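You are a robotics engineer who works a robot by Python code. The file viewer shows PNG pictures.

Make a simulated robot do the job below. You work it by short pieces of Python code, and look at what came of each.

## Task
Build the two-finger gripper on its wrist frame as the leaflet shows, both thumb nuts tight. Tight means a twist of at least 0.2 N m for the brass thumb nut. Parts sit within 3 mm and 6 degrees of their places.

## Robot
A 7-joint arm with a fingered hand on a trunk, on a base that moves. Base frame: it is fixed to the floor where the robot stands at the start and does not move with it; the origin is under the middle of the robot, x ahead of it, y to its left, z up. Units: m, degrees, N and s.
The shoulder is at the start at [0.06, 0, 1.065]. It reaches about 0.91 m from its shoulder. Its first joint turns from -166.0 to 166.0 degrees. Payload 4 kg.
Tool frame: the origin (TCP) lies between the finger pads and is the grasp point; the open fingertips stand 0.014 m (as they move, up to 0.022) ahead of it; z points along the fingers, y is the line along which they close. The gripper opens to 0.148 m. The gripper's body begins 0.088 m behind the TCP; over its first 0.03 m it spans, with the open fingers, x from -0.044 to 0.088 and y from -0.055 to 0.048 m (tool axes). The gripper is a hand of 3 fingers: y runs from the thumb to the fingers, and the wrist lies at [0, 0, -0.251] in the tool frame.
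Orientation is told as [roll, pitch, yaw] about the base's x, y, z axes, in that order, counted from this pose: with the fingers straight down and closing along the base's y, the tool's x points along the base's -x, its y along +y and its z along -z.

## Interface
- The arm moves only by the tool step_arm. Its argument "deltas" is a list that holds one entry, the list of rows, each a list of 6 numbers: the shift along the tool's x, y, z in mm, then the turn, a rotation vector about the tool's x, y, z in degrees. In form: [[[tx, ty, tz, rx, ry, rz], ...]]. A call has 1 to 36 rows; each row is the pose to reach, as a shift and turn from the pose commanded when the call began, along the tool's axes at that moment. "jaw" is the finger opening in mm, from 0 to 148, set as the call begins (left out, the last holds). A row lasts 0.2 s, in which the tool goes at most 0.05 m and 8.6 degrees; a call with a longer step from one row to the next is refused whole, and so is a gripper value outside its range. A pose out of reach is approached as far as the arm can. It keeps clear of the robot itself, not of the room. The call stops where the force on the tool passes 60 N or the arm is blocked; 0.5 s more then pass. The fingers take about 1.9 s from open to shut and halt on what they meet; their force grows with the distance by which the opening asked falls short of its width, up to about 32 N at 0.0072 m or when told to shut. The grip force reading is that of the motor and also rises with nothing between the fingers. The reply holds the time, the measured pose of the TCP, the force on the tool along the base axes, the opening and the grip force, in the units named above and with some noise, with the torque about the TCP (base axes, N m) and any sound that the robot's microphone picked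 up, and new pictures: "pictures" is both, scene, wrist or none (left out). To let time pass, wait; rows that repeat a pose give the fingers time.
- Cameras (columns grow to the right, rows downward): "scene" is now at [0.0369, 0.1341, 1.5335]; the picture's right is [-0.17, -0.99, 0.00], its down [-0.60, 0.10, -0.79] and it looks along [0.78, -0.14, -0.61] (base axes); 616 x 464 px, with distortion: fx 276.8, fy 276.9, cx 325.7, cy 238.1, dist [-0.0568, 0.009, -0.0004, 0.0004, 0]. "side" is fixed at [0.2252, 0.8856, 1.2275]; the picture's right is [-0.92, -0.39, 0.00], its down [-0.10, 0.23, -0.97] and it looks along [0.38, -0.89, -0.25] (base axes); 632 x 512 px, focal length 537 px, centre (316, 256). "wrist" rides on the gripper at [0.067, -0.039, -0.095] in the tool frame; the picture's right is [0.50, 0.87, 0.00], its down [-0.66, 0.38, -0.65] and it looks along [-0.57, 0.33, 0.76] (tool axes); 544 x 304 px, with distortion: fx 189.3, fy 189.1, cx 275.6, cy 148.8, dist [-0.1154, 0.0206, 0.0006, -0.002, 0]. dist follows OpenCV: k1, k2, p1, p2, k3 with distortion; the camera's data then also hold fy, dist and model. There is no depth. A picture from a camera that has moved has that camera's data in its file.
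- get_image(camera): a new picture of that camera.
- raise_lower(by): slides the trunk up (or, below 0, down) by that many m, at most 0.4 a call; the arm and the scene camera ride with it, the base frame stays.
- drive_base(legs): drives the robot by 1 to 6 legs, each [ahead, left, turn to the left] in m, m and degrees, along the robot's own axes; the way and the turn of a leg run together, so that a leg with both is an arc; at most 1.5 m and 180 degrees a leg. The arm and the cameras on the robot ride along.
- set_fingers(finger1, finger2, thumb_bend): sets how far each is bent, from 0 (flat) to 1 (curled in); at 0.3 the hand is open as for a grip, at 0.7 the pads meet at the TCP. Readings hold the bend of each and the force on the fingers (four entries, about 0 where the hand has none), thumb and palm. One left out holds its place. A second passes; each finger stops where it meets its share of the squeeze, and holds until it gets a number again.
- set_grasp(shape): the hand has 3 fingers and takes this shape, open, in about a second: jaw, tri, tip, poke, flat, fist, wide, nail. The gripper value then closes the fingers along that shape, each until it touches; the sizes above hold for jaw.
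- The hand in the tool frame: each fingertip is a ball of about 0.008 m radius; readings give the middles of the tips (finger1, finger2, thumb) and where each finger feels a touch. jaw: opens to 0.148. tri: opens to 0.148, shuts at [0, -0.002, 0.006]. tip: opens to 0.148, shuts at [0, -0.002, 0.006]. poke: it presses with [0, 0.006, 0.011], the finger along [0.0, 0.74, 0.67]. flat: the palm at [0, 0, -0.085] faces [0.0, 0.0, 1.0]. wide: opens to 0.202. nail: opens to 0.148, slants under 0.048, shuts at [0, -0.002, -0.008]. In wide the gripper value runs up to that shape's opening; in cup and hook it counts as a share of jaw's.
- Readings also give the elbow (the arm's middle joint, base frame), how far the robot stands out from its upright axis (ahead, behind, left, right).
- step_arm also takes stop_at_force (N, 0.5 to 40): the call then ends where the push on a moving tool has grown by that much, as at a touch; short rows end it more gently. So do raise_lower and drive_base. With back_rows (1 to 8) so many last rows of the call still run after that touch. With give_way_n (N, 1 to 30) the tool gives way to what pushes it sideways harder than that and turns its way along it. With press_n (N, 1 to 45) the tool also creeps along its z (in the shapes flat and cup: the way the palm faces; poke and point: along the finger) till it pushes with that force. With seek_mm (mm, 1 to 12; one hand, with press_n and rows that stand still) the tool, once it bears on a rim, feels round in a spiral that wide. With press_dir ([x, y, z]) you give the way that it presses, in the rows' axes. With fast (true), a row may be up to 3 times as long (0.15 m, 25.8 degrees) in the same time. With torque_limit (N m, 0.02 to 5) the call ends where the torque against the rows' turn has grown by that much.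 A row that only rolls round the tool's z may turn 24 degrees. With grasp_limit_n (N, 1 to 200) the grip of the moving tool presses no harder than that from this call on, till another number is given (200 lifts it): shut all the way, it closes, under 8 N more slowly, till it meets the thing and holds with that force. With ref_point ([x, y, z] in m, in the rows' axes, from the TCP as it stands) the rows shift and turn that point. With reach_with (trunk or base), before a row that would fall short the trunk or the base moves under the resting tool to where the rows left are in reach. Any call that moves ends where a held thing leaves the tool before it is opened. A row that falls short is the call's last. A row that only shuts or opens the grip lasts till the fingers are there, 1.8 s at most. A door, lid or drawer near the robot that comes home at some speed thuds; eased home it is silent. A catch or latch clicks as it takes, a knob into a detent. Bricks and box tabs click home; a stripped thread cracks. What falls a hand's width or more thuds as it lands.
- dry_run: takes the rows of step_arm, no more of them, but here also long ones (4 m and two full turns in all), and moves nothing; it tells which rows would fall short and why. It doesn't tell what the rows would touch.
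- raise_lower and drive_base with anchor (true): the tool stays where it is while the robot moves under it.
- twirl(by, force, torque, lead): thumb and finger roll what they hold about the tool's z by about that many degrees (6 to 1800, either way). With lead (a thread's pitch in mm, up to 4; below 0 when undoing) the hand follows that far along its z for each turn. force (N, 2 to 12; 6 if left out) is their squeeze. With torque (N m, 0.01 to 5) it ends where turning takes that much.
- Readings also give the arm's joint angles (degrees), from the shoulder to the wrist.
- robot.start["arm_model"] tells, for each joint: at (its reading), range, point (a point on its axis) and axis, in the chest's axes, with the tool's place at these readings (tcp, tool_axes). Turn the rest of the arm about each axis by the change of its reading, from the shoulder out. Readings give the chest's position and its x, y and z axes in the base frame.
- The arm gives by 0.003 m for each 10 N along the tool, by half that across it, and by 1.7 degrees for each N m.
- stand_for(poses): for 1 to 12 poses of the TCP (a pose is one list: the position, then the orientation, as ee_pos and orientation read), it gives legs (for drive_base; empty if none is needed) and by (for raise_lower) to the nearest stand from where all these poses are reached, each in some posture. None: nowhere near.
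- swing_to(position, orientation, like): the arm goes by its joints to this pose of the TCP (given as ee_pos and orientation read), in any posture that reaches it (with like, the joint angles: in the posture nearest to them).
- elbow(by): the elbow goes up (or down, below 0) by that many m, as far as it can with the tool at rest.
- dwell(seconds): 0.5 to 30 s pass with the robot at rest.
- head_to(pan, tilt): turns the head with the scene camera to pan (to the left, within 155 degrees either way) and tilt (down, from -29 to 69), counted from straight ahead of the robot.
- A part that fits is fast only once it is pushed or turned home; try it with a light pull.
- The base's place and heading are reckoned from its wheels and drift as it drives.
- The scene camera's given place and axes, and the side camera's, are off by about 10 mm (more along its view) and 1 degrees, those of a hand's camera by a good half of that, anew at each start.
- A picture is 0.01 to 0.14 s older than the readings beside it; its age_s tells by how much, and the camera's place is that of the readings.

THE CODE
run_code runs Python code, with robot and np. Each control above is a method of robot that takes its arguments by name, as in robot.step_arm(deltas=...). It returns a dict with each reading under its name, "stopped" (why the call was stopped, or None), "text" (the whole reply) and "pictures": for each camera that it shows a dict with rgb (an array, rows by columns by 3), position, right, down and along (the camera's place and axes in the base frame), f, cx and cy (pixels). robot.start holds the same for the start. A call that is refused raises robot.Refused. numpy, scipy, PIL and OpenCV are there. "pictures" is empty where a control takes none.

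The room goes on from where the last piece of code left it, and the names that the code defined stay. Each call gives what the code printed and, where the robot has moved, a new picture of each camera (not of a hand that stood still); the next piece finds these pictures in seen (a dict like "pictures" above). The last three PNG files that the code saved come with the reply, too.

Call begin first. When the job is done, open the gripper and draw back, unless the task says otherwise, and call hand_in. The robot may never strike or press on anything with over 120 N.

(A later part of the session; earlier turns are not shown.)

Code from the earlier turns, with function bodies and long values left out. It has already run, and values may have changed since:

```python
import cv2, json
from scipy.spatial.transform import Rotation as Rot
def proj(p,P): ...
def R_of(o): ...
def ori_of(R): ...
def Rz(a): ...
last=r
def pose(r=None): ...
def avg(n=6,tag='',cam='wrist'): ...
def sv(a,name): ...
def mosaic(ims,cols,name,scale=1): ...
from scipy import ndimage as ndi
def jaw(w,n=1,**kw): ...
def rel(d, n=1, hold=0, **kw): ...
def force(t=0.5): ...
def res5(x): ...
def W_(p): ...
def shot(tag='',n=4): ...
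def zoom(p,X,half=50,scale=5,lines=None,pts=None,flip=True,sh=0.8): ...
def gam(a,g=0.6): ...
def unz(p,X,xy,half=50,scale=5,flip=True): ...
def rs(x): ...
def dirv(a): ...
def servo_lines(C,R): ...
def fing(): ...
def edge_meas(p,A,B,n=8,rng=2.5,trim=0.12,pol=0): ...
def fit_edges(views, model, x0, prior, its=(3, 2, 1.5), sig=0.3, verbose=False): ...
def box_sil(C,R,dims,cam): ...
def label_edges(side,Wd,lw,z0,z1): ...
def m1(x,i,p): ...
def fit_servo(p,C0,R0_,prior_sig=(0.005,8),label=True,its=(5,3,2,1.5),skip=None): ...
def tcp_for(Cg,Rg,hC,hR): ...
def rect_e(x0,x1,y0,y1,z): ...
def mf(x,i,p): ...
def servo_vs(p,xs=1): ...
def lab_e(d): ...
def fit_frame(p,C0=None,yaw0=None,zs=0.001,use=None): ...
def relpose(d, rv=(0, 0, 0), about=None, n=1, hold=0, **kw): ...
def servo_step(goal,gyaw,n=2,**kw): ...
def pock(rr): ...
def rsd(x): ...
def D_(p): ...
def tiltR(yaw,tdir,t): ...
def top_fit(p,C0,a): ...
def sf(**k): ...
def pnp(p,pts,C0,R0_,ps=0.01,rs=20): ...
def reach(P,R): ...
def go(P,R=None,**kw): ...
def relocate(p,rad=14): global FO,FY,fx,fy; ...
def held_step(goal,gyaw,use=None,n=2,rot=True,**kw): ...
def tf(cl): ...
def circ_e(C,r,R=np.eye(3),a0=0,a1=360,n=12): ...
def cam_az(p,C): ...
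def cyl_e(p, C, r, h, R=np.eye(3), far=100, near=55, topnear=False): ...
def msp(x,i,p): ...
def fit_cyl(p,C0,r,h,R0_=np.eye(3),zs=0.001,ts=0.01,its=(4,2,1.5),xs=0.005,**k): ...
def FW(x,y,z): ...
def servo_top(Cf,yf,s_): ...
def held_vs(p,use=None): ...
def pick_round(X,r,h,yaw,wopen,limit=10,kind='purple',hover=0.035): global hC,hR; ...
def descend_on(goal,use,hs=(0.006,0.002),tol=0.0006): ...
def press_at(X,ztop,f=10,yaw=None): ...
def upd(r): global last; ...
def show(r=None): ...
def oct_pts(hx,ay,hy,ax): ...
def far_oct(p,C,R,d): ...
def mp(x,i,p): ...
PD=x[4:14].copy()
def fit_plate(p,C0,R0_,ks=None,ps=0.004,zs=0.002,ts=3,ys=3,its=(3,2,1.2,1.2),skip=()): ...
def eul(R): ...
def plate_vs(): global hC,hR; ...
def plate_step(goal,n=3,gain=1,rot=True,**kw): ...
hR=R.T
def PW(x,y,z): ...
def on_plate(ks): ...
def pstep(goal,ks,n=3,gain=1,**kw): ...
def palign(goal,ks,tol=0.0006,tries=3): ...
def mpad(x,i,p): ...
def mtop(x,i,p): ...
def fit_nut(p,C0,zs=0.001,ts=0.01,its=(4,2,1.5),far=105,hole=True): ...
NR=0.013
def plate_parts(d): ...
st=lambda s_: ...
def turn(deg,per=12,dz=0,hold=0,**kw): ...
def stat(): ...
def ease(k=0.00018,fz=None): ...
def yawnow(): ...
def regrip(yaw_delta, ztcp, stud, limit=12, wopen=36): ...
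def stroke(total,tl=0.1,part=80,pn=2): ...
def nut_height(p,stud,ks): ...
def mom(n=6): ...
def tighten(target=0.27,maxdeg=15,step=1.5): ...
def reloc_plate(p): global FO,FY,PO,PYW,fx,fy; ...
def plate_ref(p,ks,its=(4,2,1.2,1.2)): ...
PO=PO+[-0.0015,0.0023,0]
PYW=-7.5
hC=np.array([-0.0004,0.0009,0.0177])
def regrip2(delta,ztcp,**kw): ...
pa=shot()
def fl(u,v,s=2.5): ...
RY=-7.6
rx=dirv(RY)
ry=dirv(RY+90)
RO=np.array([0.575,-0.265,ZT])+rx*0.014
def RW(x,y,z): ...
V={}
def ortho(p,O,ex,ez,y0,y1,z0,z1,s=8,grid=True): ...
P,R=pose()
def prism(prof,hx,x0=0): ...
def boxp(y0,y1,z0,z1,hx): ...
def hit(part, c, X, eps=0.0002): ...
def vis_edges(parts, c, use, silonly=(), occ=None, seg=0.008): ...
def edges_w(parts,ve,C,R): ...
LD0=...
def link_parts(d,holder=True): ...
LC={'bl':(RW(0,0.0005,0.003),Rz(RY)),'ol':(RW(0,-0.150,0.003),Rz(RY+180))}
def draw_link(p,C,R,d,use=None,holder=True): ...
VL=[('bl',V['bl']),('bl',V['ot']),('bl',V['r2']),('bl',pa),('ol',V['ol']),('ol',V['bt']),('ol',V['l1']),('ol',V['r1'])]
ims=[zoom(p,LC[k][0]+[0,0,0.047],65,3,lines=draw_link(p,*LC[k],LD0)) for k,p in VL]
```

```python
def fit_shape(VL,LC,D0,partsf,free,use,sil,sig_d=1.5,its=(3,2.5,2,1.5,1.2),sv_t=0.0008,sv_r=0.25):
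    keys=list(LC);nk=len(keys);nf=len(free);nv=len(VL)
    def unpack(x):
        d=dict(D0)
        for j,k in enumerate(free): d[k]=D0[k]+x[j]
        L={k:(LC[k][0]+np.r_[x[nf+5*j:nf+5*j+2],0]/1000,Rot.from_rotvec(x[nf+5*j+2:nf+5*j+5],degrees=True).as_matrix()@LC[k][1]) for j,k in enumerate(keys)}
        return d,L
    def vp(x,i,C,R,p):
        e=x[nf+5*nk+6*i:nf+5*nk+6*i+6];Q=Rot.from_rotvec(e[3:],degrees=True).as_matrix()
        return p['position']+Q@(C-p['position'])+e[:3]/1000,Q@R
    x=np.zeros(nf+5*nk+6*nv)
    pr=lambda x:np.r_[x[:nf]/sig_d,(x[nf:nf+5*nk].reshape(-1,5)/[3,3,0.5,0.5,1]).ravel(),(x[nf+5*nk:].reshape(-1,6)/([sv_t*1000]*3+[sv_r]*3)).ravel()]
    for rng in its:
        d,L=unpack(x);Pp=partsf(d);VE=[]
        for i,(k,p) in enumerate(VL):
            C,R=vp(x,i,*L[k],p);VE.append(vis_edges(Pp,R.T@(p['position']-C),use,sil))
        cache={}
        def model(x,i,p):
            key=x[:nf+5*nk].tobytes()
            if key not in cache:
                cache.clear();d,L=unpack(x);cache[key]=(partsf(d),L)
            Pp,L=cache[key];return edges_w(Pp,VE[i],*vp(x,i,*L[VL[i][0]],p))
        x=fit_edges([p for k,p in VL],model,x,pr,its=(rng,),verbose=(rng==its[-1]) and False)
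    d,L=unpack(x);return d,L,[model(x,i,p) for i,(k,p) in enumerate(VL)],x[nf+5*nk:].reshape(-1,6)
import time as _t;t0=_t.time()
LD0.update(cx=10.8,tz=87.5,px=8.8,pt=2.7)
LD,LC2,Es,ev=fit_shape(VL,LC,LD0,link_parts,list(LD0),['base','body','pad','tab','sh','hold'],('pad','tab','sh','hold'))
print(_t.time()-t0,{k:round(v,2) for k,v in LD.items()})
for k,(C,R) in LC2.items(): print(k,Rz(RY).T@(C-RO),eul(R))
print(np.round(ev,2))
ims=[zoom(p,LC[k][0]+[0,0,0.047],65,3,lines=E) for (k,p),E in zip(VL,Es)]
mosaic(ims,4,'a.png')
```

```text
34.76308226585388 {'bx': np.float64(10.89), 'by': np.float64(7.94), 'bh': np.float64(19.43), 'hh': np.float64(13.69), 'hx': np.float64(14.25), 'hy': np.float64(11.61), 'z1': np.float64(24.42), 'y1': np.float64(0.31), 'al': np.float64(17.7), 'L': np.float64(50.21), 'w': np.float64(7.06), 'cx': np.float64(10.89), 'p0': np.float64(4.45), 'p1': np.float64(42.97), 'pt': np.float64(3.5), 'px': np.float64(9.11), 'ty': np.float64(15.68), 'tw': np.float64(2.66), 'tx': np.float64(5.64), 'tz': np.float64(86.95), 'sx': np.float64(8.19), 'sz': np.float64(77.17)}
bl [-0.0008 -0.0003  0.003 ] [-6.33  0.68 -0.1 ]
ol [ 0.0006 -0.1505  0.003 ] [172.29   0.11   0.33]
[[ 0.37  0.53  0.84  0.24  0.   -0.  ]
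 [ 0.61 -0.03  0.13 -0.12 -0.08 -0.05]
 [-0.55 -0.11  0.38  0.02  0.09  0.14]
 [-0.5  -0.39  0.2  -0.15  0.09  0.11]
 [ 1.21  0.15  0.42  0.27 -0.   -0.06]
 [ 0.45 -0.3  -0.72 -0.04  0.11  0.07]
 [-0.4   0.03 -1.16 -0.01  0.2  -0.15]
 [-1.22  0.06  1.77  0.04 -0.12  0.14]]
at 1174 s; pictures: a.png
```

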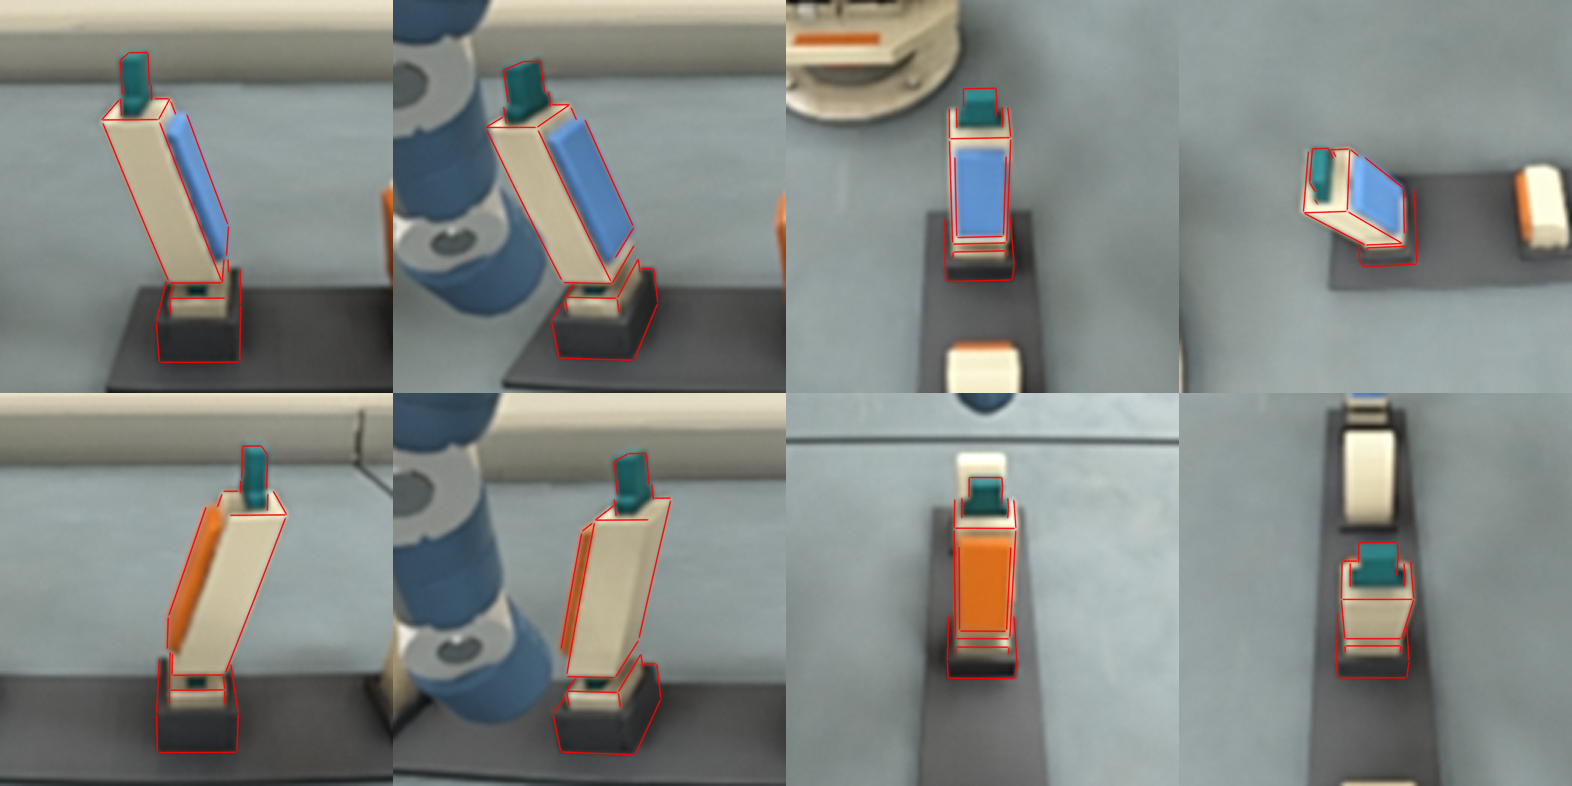

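```python
def hand_occ(p,tips=None,r0=0.0105):
    P,R=p['tcp'];tips=np.array(tips if tips is not None else last['fingertips']);caps=[]
    for t in tips:
        e=np.r_[t[:2],0];e/=np.linalg.norm(e);k1=t+e*0.012+[0,0,-0.016];k2=np.r_[e[:2]*max(0.043,np.linalg.norm(t[:2])+0.018),-0.04]
        caps+=[(P+R@(t+(k1-t)*s),r0+0.002*s) for s in np.linspace(0,1,5)]+[(P+R@(k1+(k2-k1)*s),0.0125) for s in np.linspace(0,1,7)]
    Cs=np.array([c for c,r in caps]);rs=np.array([r for c,r in caps]);o=p['position']
    def occ(X):
        d=X-o;L=np.linalg.norm(d,axis=1);u=d/L[:,None];w=Cs-o;t=u@w.T;dist=np.sqrt(np.maximum((w**2).sum(1)[None]-t**2,0))
        return ((dist<rs[None])&(t<L[:,None]+0.004)).any(1)
    return occ
def in_img(p,X,m=3):
    uv=np.atleast_2d(proj(p,X));h,w=p['rgb'].shape[:2];return (uv[:,0]>m)&(uv[:,0]<w-m)&(uv[:,1]>m)&(uv[:,1]<h-m)
def fit_pose(p,Pp,C0,R0,use,sil=(),ps=(2,2,1),rs=(1,1,1),its=(3,2,1.5,1.2),piv=(0,0,0.04),Rp=None,occ2=None):
    ho=hand_occ(p,p.get('tips'));piv=np.array(piv);Rp=R0 if Rp is None else Rp
    def PR(x):
        R=Rot.from_rotvec(Rp@x[3:],degrees=True).as_matrix()@R0;return C0+R0@piv+Rp@x[:3]/1000-R@piv,R
    x=np.zeros(6)
    for rng in its:
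        C,R=PR(x)
        def oc(X):
            Xw=C+X@R.T;o=ho(Xw)|~in_img(p,Xw)
            return o|occ2(Xw) if occ2 else o
        ve=vis_edges(Pp,R.T@(p['position']-C),use,sil,oc)
        x=fit_edges([p],lambda x,i,p:edges_w(Pp,ve,*PR(x)),x,lambda x:np.r_[x[:3]/ps,x[3:]/rs],its=(rng,))
    C,R=PR(x);return C,R,edges_w(Pp,ve,C,R)
_shot=shot
def shot(tag='',n=4):
    p=_shot(tag,n);p['tips']=np.array(last['fingertips']);return p
LP=link_parts(LD,True);LPf=link_parts(LD,False)
LU=['base','body','pad','tab','sh'];LS=('pad','tab','sh','hold')
def link_grip(C,R,s=24,xo=0.003):
    a=np.radians(LD['al']);u=np.array([0,np.sin(a),np.cos(a)]);n=np.array([0,np.cos(a),-np.sin(a)])
    G=C+R@(np.array([0,LD['y1'],LD['z1']])+u*s-n*1.7)/1000
    ex=R[:,0]*np.sign(R[:,0]@rx);ez=R@u;ey=np.cross(ez,ex)
    return G+ex*xo,np.c_[ex,ey,ez]@R_of([0,0,-30])
Cl,Rl=LC2['bl'][0],Rz(RY)
G,Rg=link_grip(Cl,Rl);print(G,ori_of(Rg))
jaw(52,1)
go(G-Rg[:,2]*0.11,Rg)
go(G-Rg[:,2]*0.062,Rg);print(last['elbow'],last['joint angles'])
p=shot();Cl,Rl,E=fit_pose(p,LP,Cl,Rl,LU+['hold'],LS,rs=(0.5,0.5,1));print(Rz(RY).T@(Cl-RO),eul(Rl))
sv(zoom(p,Cl+[0,0,0.05],80,5,lines=E),'a.png')
```

```text
[ 0.5918 -0.2615  0.9013] [-15.4487  -8.7432 -36.4118]
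[0.3334, -0.2892, 1.3311] [-13.7, 32.7, 17.1, 88.7, -26.3, 70.5, -20.6]
[-0.002  -0.      0.0034] [-8.05 -0.14  0.18]
at 1178 s; pictures: scene, wrist, side, a.png
```

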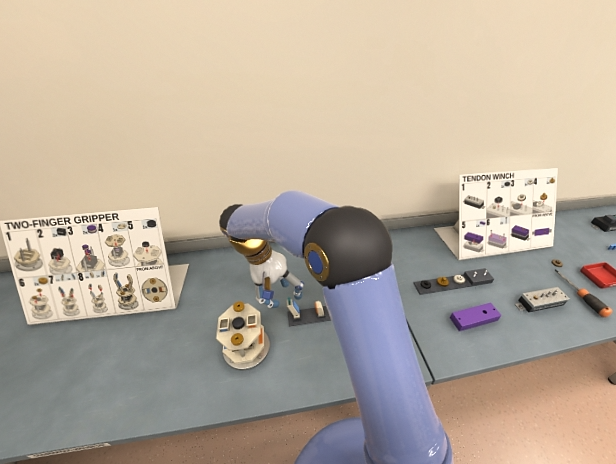

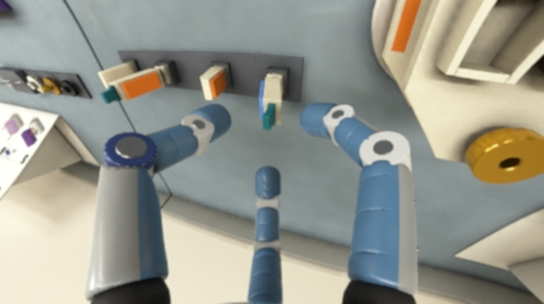

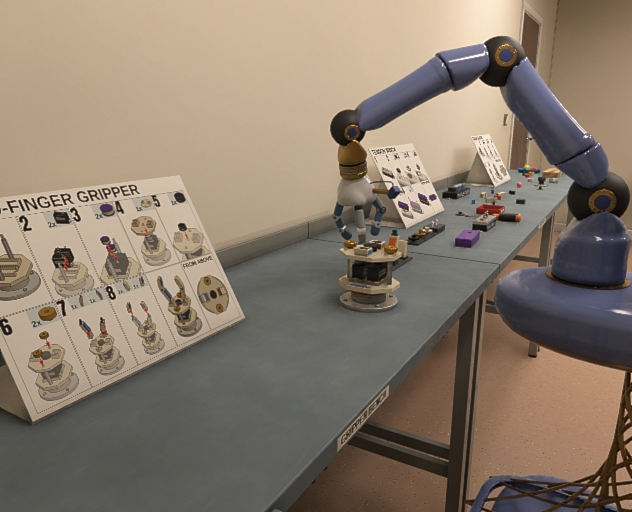

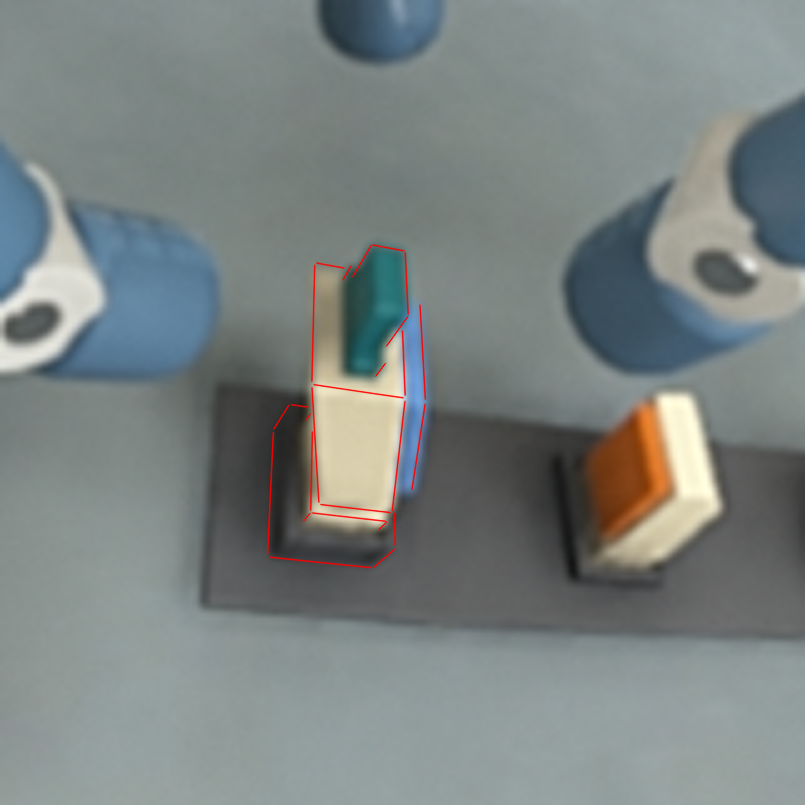

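```python
G,Rg=link_grip(Cl,Rz(RY))
go(G-Rg[:,2]*0.025,Rg,step=0.008,stop_at_force=3)
p=shot();Cl,Rl,E=fit_pose(p,LP,Cl,Rz(RY),LU+['hold'],LS,rs=(0.5,0.5,1));print(Rz(RY).T@(Cl-RO),eul(Rl))
G,Rg=link_grip(Cl,Rz(RY))
go(G,Rg,step=0.006,stop_at_force=3);jaw(36,1)
p=shot();Cl,Rl,E=fit_pose(p,LP,Cl,Rz(RY),LU+['hold'],LS,rs=(0.5,0.5,1));print(Rz(RY).T@(Cl-RO),eul(Rl))
G,Rg=link_grip(Cl,Rz(RY));print('off',Rz(RY).T@(G-p['tcp'][0])*1000);show()
sv(zoom(p,Cl+[0,0,0.05],80,5,lines=E),'a.png')
```

```text
[-0.0007  0.001   0.003 ] [-7.87 -0.7  -0.05]
[-0.0005  0.0013  0.0028] [-7.34  0.18  0.26]
off [ 0.5043 -0.6713  0.0514]
t 1183.0 pos [0.5919, -0.2592, 0.9011] ori [-15.4, -8.4, -36.5] F [0.07, -0.09, -0.14] M [0.01, 0.03, 0.03] w 0.0349 gf 0.1 stop
at 1183 s; pictures: scene, wrist, side, a.png
```

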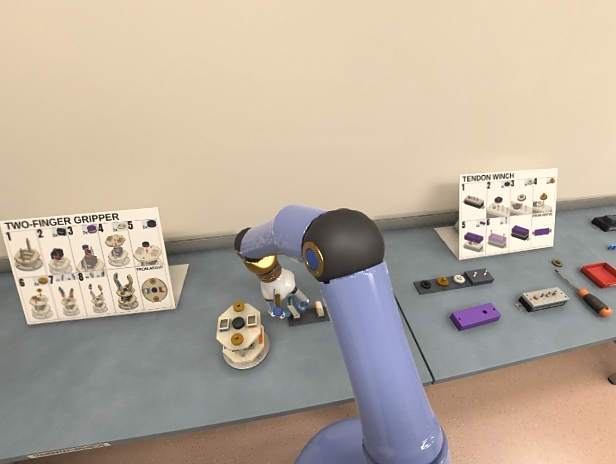

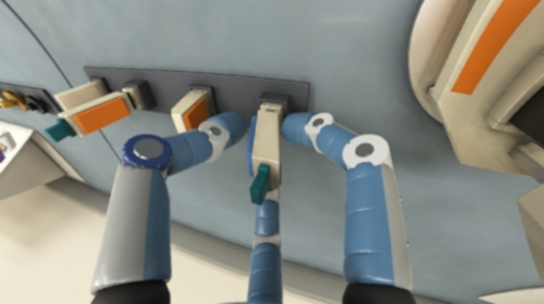

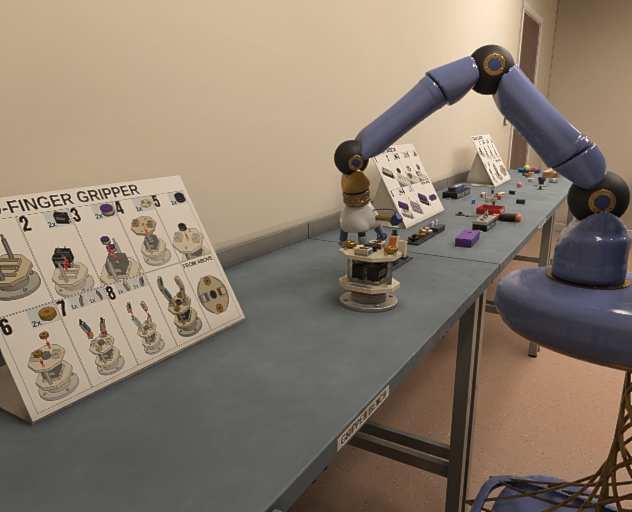

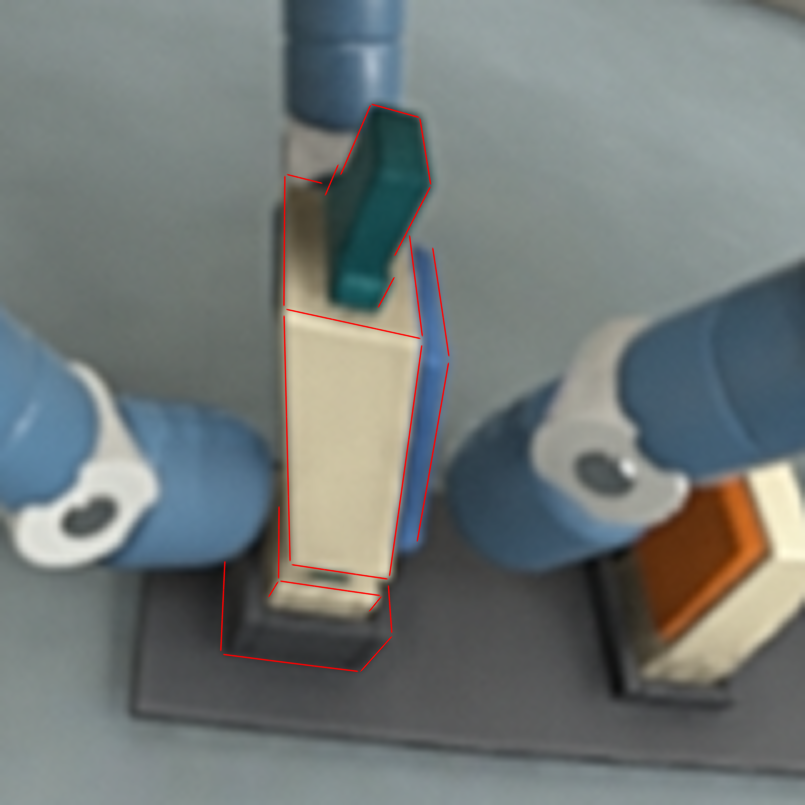

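```python
jaw(0,2,grasp_limit_n=14);show();print(last['finger forces'],last['touch'],last['fingertips'])
print(force())
p=shot();C1,R1,E=fit_pose(p,LP,Cl,Rz(RY),LU,LS,rs=(2,2,2));print(Rz(RY).T@(C1-RO),eul(R1))
ease(fz=0)
rel([0,0,0.006],4,stop_at_force=6);show()
rel([0,0,0.018],6,stop_at_force=6);show()
p=shot();P,R=p['tcp'];C2,R2,E=fit_pose(p,LPf,C1+[0,0,0.024],R1,LU,LS,rs=(2,2,2));print(Rz(RY).T@(C2-RO),eul(R2))
print(last['finger forces'],last['touch'])
sv(zoom(p,C2+[0,0,0.05],80,5,lines=E),'a.png')
```

```text
t 1184.3 pos [0.5919, -0.2595, 0.901] ori [-15.4, -8.4, -36.5] F [-0.34, 0.09, 0.25] M [-0.03, 0.03, 0.0] w 0.0144 gf 10.5 stop 
[8.1, 6.0, 0.1, 0.1, 8.8, 0.0] [[0.0115, 0.0052, 0.005], [-0.0066, 0.0038, 0.0056], [0.0027, -0.0106, 0.0079]] [[0.0149, 0.0091, 0.0065], [-0.0122, 0.0069, 0.0055], [-0.0005, -0.016, 0.0063]]
[-0.63 -0.73  0.41]
[ 0.002   0.0007 -0.0012] [-7.91  0.6   0.69]
t 1186.5 pos [0.591, -0.2612, 0.9067] ori [-15.4, -8.4, -36.5] F [0.5, 0.0, -1.2] M [-0.01, -0.03, 0.0] w 0.0144 gf 9.7 stop 
t 1188.2 pos [0.5909, -0.2598, 0.9252] ori [-15.4, -8.4, -36.5] F [0.4, 0.2, 0.2] M [0.0, -0.01, 0.0] w 0.0143 gf 10.1 stop 
[ 0.0028 -0.0019  0.0193] [-13.11   1.66  -0.61]
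[10.2, 7.3, 0.1, 0.0, 10.1, 0.1] [[0.0116, 0.0048, 0.0064], [-0.008, 0.0033, 0.0071], [0.0028, -0.0106, 0.0055]]
at 1188 s; pictures: scene, wrist, side, a.png
```

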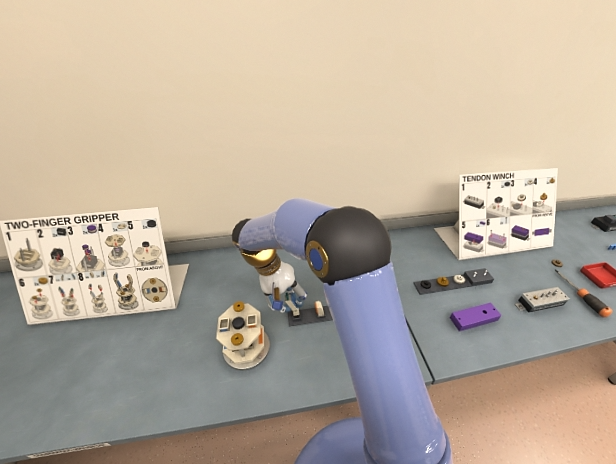

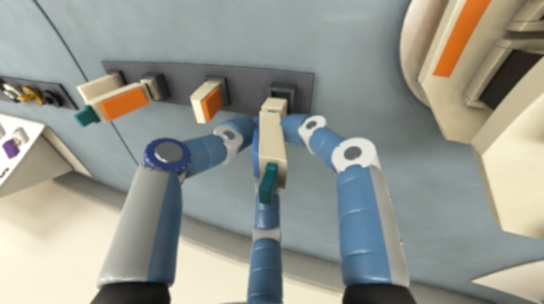

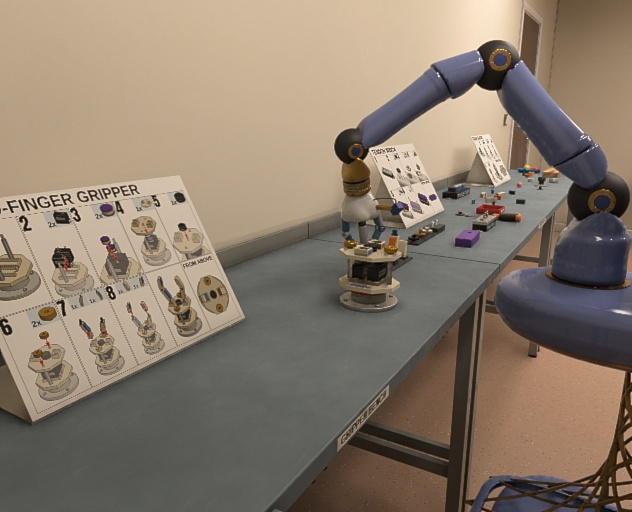

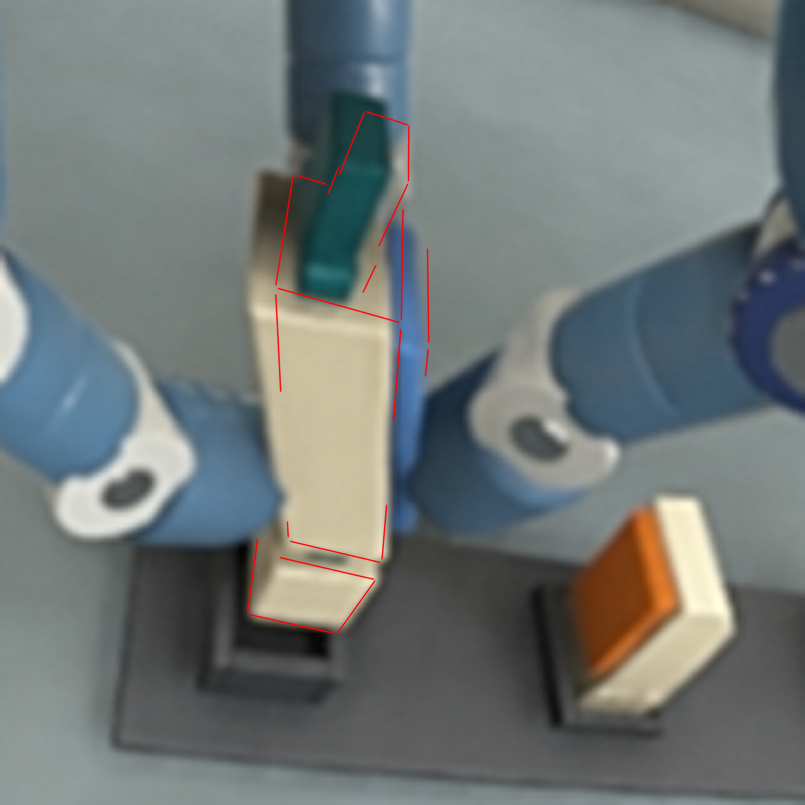

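```python
def grads(p,s=0.9):
    key='g%.1f'%s
    if key not in p:
        a=np.sqrt(np.array(p.get('avg',p['rgb']),np.float32)+10)*16
        p[key]=(np.stack([ndi.gaussian_filter(a[...,c],s,order=(0,1)) for c in range(3)],-1),np.stack([ndi.gaussian_filter(a[...,c],s,order=(1,0)) for c in range(3)],-1))
    return p[key]
def escore(p,X,Tn,s=0.9):
    gx,gy=grads(p,s);uv=proj(p,X);d=proj(p,X+Tn*0.0005)-uv;d/=np.linalg.norm(d,axis=1,keepdims=True)+1e-9
    m=uv.astype(np.float32)[None]
    a=cv2.remap(gx,m[...,0],m[...,1],cv2.INTER_LINEAR)[0];b=cv2.remap(gy,m[...,0],m[...,1],cv2.INTER_LINEAR)[0]
    g=np.linalg.norm(-a*d[:,1:2]+b*d[:,0:1],axis=1);return np.mean(np.sqrt(g))
def search_pose(p,Pp,C0,R0,use,sil=(),ps=(2,2,1),rs=(2,2,2),piv=(0,0,0.04),N=250,gens=8,seed=0):
    rng=np.random.default_rng(seed);piv=np.array(piv);ho=hand_occ(p,p.get('tips'))
    ve=vis_edges(Pp,R0.T@(p['position']-C0),use,sil,lambda X:ho(C0+X@R0.T)|~in_img(p,C0+X@R0.T))
    E=edges_w(Pp,ve,np.zeros(3),np.eye(3));X=[];Tn=[]
    for A,B in E:
        n=max(2,int(np.linalg.norm(proj(p,C0+R0@A)-proj(p,C0+R0@B))/2.5))
        X+=list(np.linspace(A,B,n+2)[1:-1]);Tn+=[(B-A)/np.linalg.norm(B-A)]*n
    X=np.array(X);Tn=np.array(Tn);s0=np.r_[ps,rs].astype(float)
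    def PR(x):
        R=R0@Rot.from_rotvec(x[3:],degrees=True).as_matrix();return C0+R0@(piv+x[:3]/1000)-R@piv,R
    mu=np.zeros(6);cov=np.diag(s0**2)
    for g in range(gens):
        xs=rng.multivariate_normal(mu,cov,N*(3 if g==0 else 1));sc=[]
        for x in xs:
            C,R=PR(x);sc.append(escore(p,C+X@R.T,Tn@R.T,1.3 if g<3 else 0.9)-0.01*np.sum((x/s0)**2))
        el=xs[np.argsort(sc)[-25:]];mu=el.mean(0);cov=np.cov(el.T)*1.3+np.diag((s0*0.02)**2)
    return PR(mu)
def find_pose(p,Pp,C0,R0,use,sil=(),ps=(2,2,1),rs=(2,2,2),piv=(0,0,0.04)):
    C,R=search_pose(p,Pp,C0,R0,use,sil,ps,rs,piv)
    return fit_pose(p,Pp,C,R,use,sil,np.array(ps)*0.7,np.array(rs)*0.7,its=(1.5,1.2,1.2),piv=piv)
t0=_t.time()
C2,R2,E=find_pose(p,LPf,Cl+[0,0,0.024]+ry*0.002,Rz(RY),LU,LS,ps=(2,2,1),rs=(2,2,3));print(Rz(RY).T@(C2-RO),eul(R2),_t.time()-t0)
sv(zoom(p,C2+[0,0,0.05],70,6,lines=E),'a.png')
```

```text
[-0.0004  0.0006  0.0273] [-7.37 -1.52 -2.61] 3.1942198276519775
at 1188 s; pictures: a.png
```

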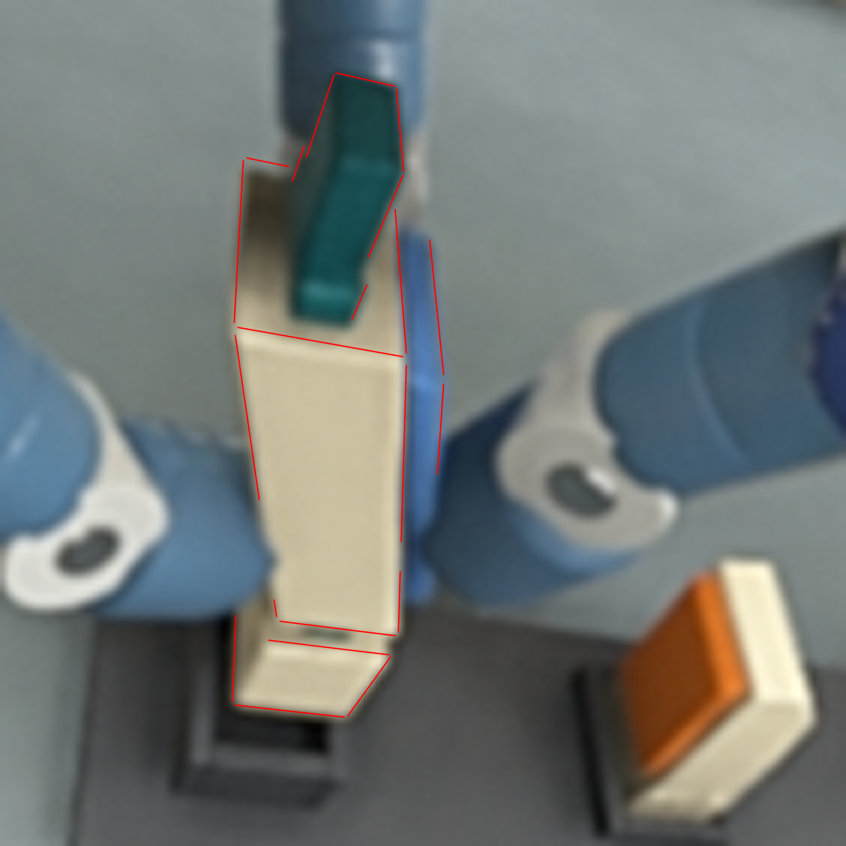

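```python
def inhand(p,C,R):
    P,Rt_=p['tcp'];return Rt_.T@(C-P),Rt_.T@R
def held(p):
    P,Rt_=p['tcp'];return P+Rt_@hC,Rt_@hR
hC,hR=inhand(p,C2,R2);print(hC*1000)
rel([0,0,0.13],6)
p=shot();C2,R2,E=find_pose(p,LPf,*held(p),LU,LS,ps=(0.7,0.7,0.5),rs=(1,1,1));h2,r2=inhand(p,C2,R2);print(h2*1000,eul(hR.T@r2),eul(R2))
hC,hR=h2,r2
SB=np.array([0,0.0321,0.0129])
P_,R_=tcp_for(PW(0,0.0321,0.045),Rz(PYW),hC,hR)
go(P_,R_);show();print(last['elbow'],last['joint angles'],last['finger forces'])
p=shot();C2,R2,E=find_pose(p,LPf,*held(p),LU,LS,ps=(0.7,0.7,0.5),rs=(1,1,1));h2,r2=inhand(p,C2,R2);print(h2*1000,eul(hR.T@r2),eul(R2))
PP=plate_parts(PD)
E2=[(PO+Rz(PYW)@a,PO+Rz(PYW)@b) for k,(a,b) in PP.items() if k[0] in('o','s')]
sv(zoom(p,C2+[0,0,0.0],95,4,lines=E+E2),'a.png')
ps_=D_(avg(6,cam='side'))
sv(zoom(ps_,C2+[0,0,0.02],45,8,lines=draw_link(ps_,C2,R2,LD,holder=False)+E2),'b.png')
```

```text
[ 5.0259  6.2161 47.1654]
[ 4.5293  7.0269 47.187 ] [ 1.08 -1.44  1.19] [-6.21 -2.96 -1.37]
t 1191.8 pos [0.5402, -0.0835, 1.0513] ori [-15.9, -5.4, -38.0] F [0.4, 0.0, -0.2] M [0.02, -0.01, 0.02] w 0.0142 gf 13.9 stop 
[0.3199, -0.2283, 1.3268] [-30.0, 34.2, 21.5, 70.4, -19.9, 92.5, -8.4] [14.2, 9.1, 0.0, 0.0, 14.2, 0.0]
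[ 4.6512  6.8827 47.0472] [-0.11  0.36 -0.41] [-7.92  0.29 -0.78]
at 1192 s; pictures: scene, wrist, side, a.png, b.png
```

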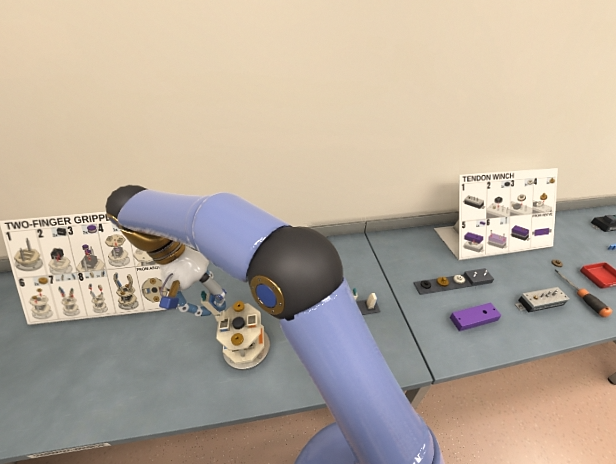

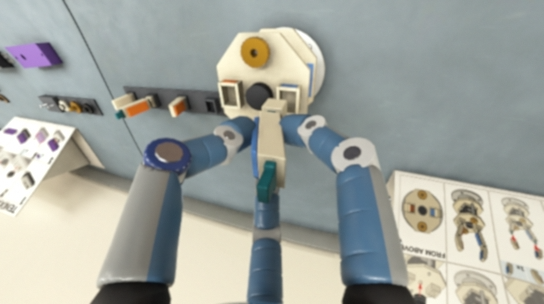

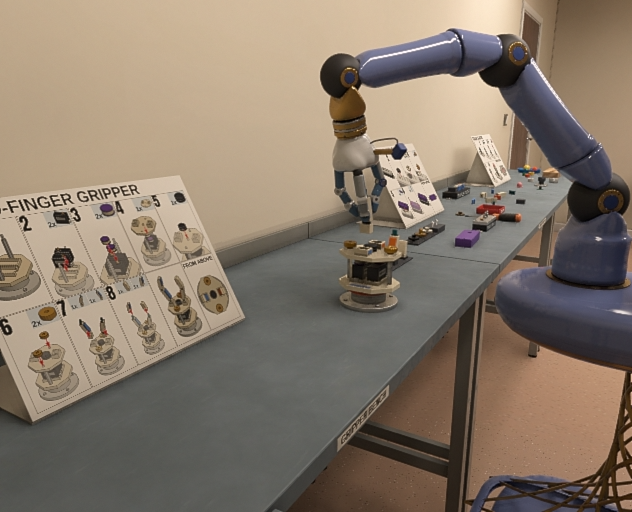

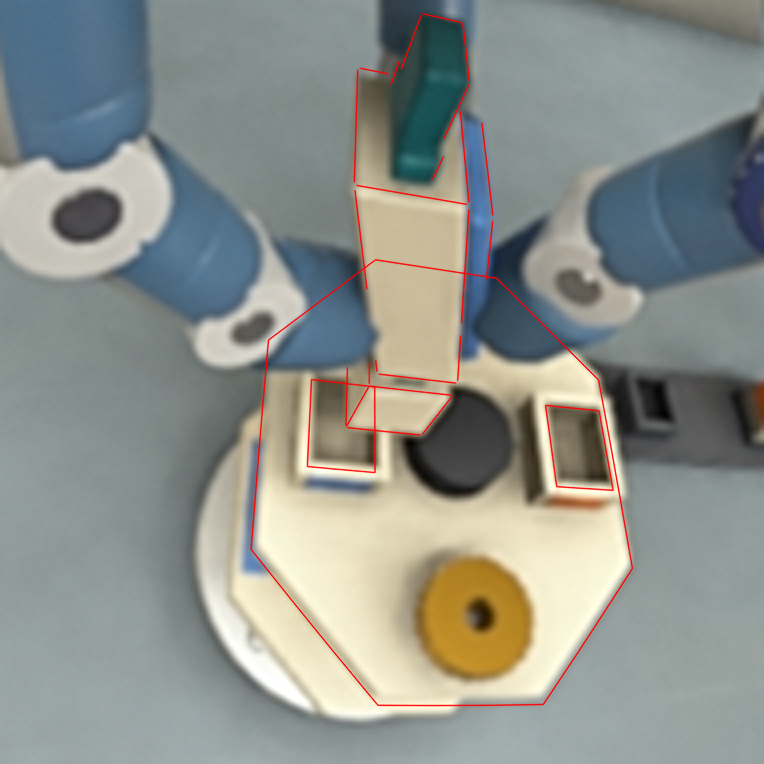

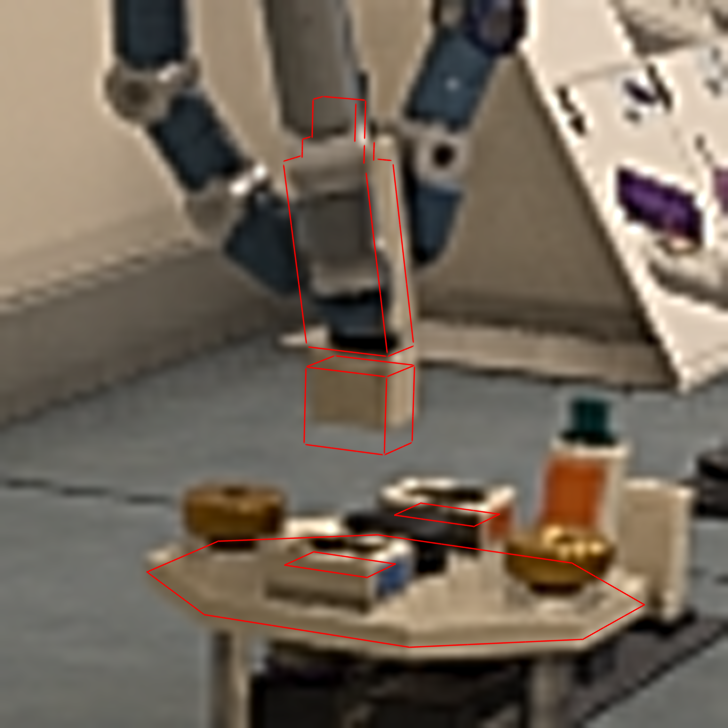

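```python
def sock_edges(sides=(1,-1)):
    Ed=[]
    for s in sides:
        y=s*0.0321;Ed+=rect_e(-0.0112,0.0112,y-0.0082,y+0.0082,0.0129)
    return Ed
def clip_edges(Ed,occ):
    out=[]
    for A,B in Ed:
        ts=np.linspace(0,1,25);ok=~occ(A+(B-A)*ts[:,None]);lab,n=ndi.label(ok)
        for q in range(1,n+1):
            w=ts[lab==q]
            if (w[-1]-w[0])*np.linalg.norm(B-A)>0.003: out.append((A+(B-A)*w[0],A+(B-A)*w[-1]))
    return out
def obj_occ(p,objs,grow=0.0012):
    def f(X):
        o=np.zeros(len(X),bool)
        for Pp,C,R in objs:
            c=R.T@(p['position']-C);Xl=(X-C)@R
            for pt in Pp.values(): o|=hit(pt,c,Xl,-grow)
        return o
    return f
def plate_fit2(p,objs,sides=(1,-1),C0=None,its=(3,2,1.5,1.2),outer=()):
    C0=PO if C0 is None else C0;R0=Rz(PYW);ho=hand_occ(p,p['tips']);oo=obj_occ(p,objs)
    def PR(x): return C0+x[:3]/1000,Rot.from_rotvec(x[3:],degrees=True).as_matrix()@R0
    x=np.zeros(6)
    for rng in its:
        C,R=PR(x);oc=lambda X:(lambda W:ho(W)|oo(W)|~in_img(p,W))(C+X@R.T)
        N0=np.array([-0.045,0,0.0138]);az=cam_az(p,C+R@N0)-PYW
        Ed=sock_edges(sides)+circ_e(N0,NR,np.eye(3),az+180-80,az+180+80,8)+[PP[k] for k in outer]
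        Ed=clip_edges(Ed,oc)
        m=lambda x,i,p:[(PR(x)[0]+PR(x)[1]@A,PR(x)[0]+PR(x)[1]@B) for A,B in Ed]
        x=fit_edges([p],m,x,lambda x:np.r_[x[:2]/2.5,x[2]/0.8,x[3:5]/0.15,x[5]/0.6],its=(rng,))
    return PR(x)+(m(x,0,p),)
def link_on_plate(sy,sides=(1,-1),others=(),refit=True,wide=False):
    global hC,hR
    p=shot();C,R=held(p)
    if refit:
        if wide: C,R,E=find_pose(p,LPf,C,R,LU,LS,ps=(1,1,1),rs=(1.5,1.5,1.5))
        else: C,R,E=fit_pose(p,LPf,C,R,LU,LS,ps=(0.4,0.4,0.2),rs=(0.5,0.5,0.5),its=(1.5,1.2))
    else: E=[]
    Cp,Rp,E2=plate_fit2(p,[(LPf,C,R)]+list(others),sides)
    r_=Rp.T@(C-Cp)-[0,sy*0.0321,0.0129];e=eul((Rp@Rz(0 if sy>0 else 180)).T@R)
    print('link-socket',np.round(r_*1000,2),'ypr',e,'plate off',np.round(Rz(PYW).T@(Cp-PO)*1000,1),round(eul(Rp)[0],2),'hand',np.round(inhand(p,C,R)[0]*1000,1))
    return p,r_,C,R,Cp,Rp,E+E2
hC,hR=h2,r2
p,r_,C,R,Cp,Rp,E=link_on_plate(1)
Q=Rot.from_matrix(Rp@R.T).as_rotvec(degrees=True)
relpose(Rp@(np.array([0,0,0.012])-r_),0.7*Q,about=C,n=3)
p,r_,C,R,Cp,Rp,E=link_on_plate(1)
rel(Rp@(np.array([0,0,0.004])-r_),4,stop_at_force=2)
p,r_,C,R,Cp,Rp,E=link_on_plate(1)
mosaic([zoom(p,C,50,7,lines=E),zoom(p,C,50,7)],2,'a.png')
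```

```text
link-socket [-5.29 -0.55 33.22] ypr [-0.25  0.24 -0.71] plate off [ 2.4 -1.4 -2.4] -7.68 hand [ 4.7  6.9 47. ]
link-socket [ 1.88 -1.4  11.  ] ypr [ 0.2  -0.62  0.31] plate off [ 1.1 -1.3 -0.2] -7.78 hand [ 4.6  7.2 46.9]
link-socket [-0.48  1.22  6.76] ypr [ 0.2  -0.18  0.07] plate off [ 1.4 -0.2 -2.4] -7.85 hand [ 4.7  7.  47. ]
at 1194 s; pictures: scene, wrist, side, a.png
```

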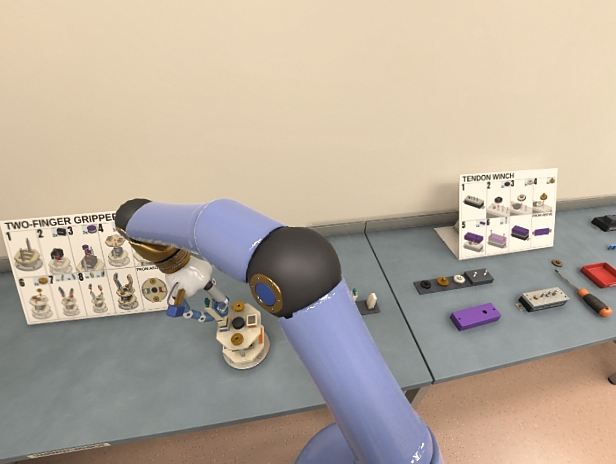

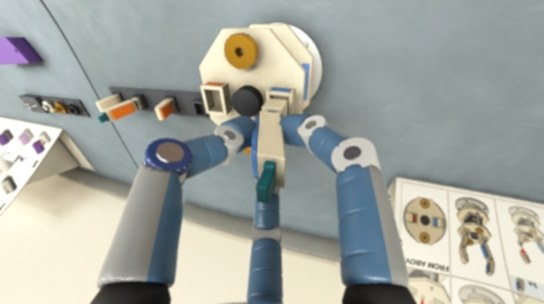

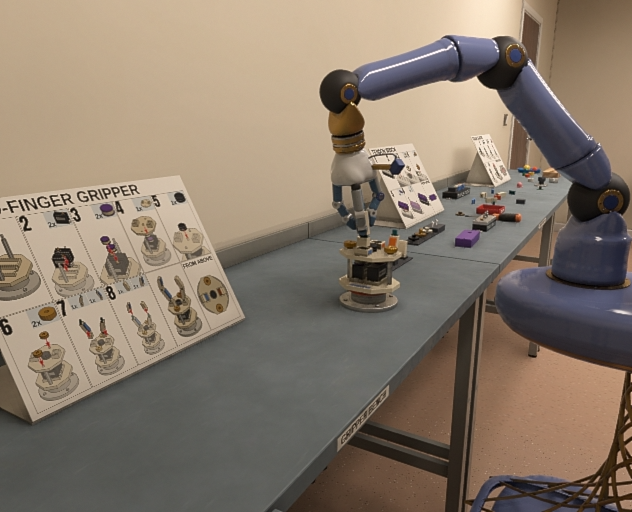

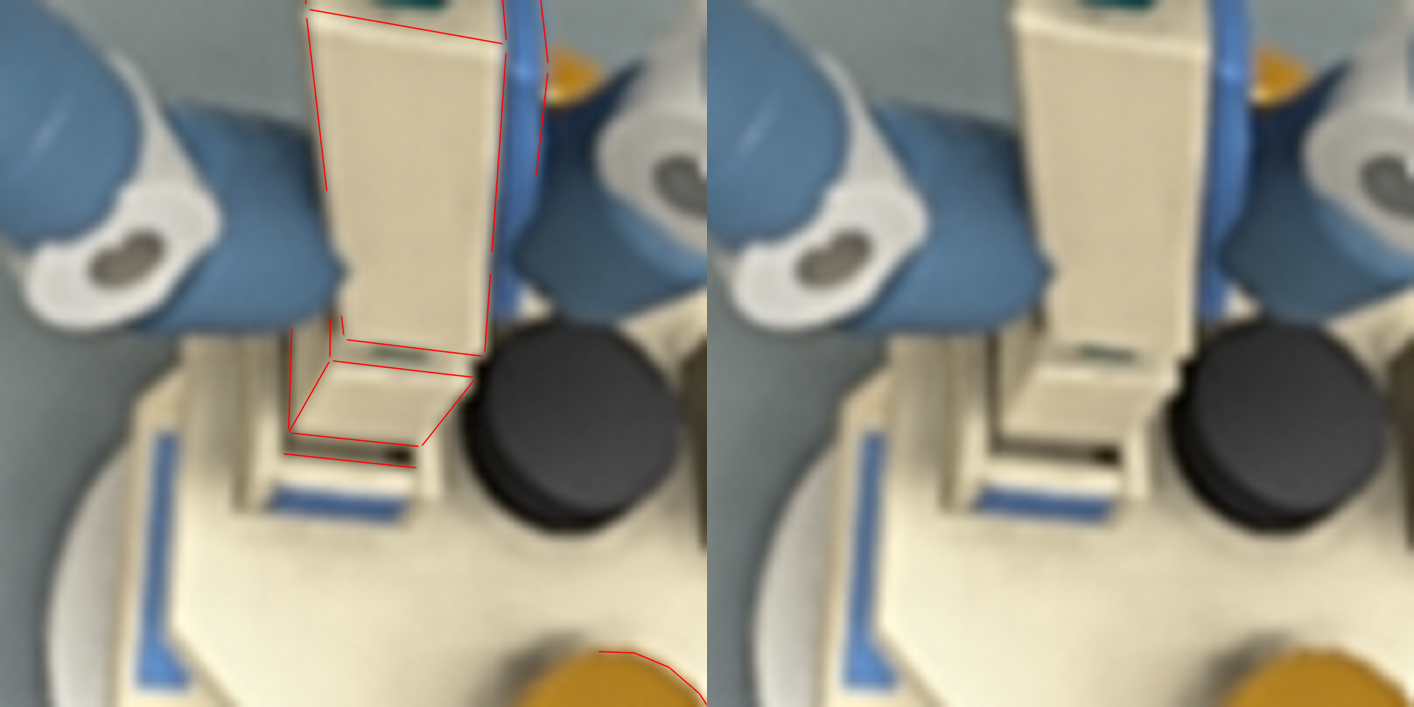

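```python
OUT={1:[('o',5),('o',6)],-1:[('o',3),('o',2)]}
def link_on_plate(sy,sides=(1,-1),others=(),wide=False,p=None):
    p=p or shot();C,R=held(p)
    if wide: C,R,E=find_pose(p,LPf,C,R,LU,LS,ps=(1,1,1),rs=(1.5,1.5,1.5))
    else: C,R,E=fit_pose(p,LPf,C,R,LU,LS,ps=(0.4,0.4,0.2),rs=(0.5,0.5,0.5),its=(1.5,1.2))
    Cp,Rp,E2=plate_fit2(p,[(LPf,C,R)]+list(others),sides,outer=OUT[sy])
    r_=Rp.T@(C-Cp)-[0,sy*0.0321,0.0129];e=eul((Rp@Rz(0 if sy>0 else 180)).T@R)
    print('link-socket',np.round(r_*1000,2),'ypr',e,'plate off',np.round(Rz(PYW).T@(Cp-PO)*1000,1),round(eul(Rp)[0],2),'hand',np.round(inhand(p,C,R)[0]*1000,1))
    return p,r_,C,R,Cp,Rp,E+E2
p,r_,C,R,Cp,Rp,E=link_on_plate(1,p=p)
d=Cp-PO;PO=PO+[d[0],d[1],d[2]*0.5];PYW=-7.7
d=np.array([0,0,0.002])-r_;d[:2]*=0.7
rel(Rp@d,4,stop_at_force=1.5)
p,r_,C,R,Cp,Rp,E=link_on_plate(1)
mosaic([zoom(p,C,88,4,lines=E),zoom(p,C,29,12)[:708,:708]],2,'a.png')
```

```text
link-socket [-0.32  1.    6.41] ypr [ 0.2  -0.35  0.01] plate off [ 1.1 -0.  -2.1] -7.84 hand [ 4.7  7.  47. ]
link-socket [0.21 0.9  1.91] ypr [ 0.35 -0.26 -0.12] plate off [ 1.1 -2.3  0.6] -8.05 hand [ 4.7  7.  46.9]
at 1195 s; pictures: scene, wrist, side, a.png
```

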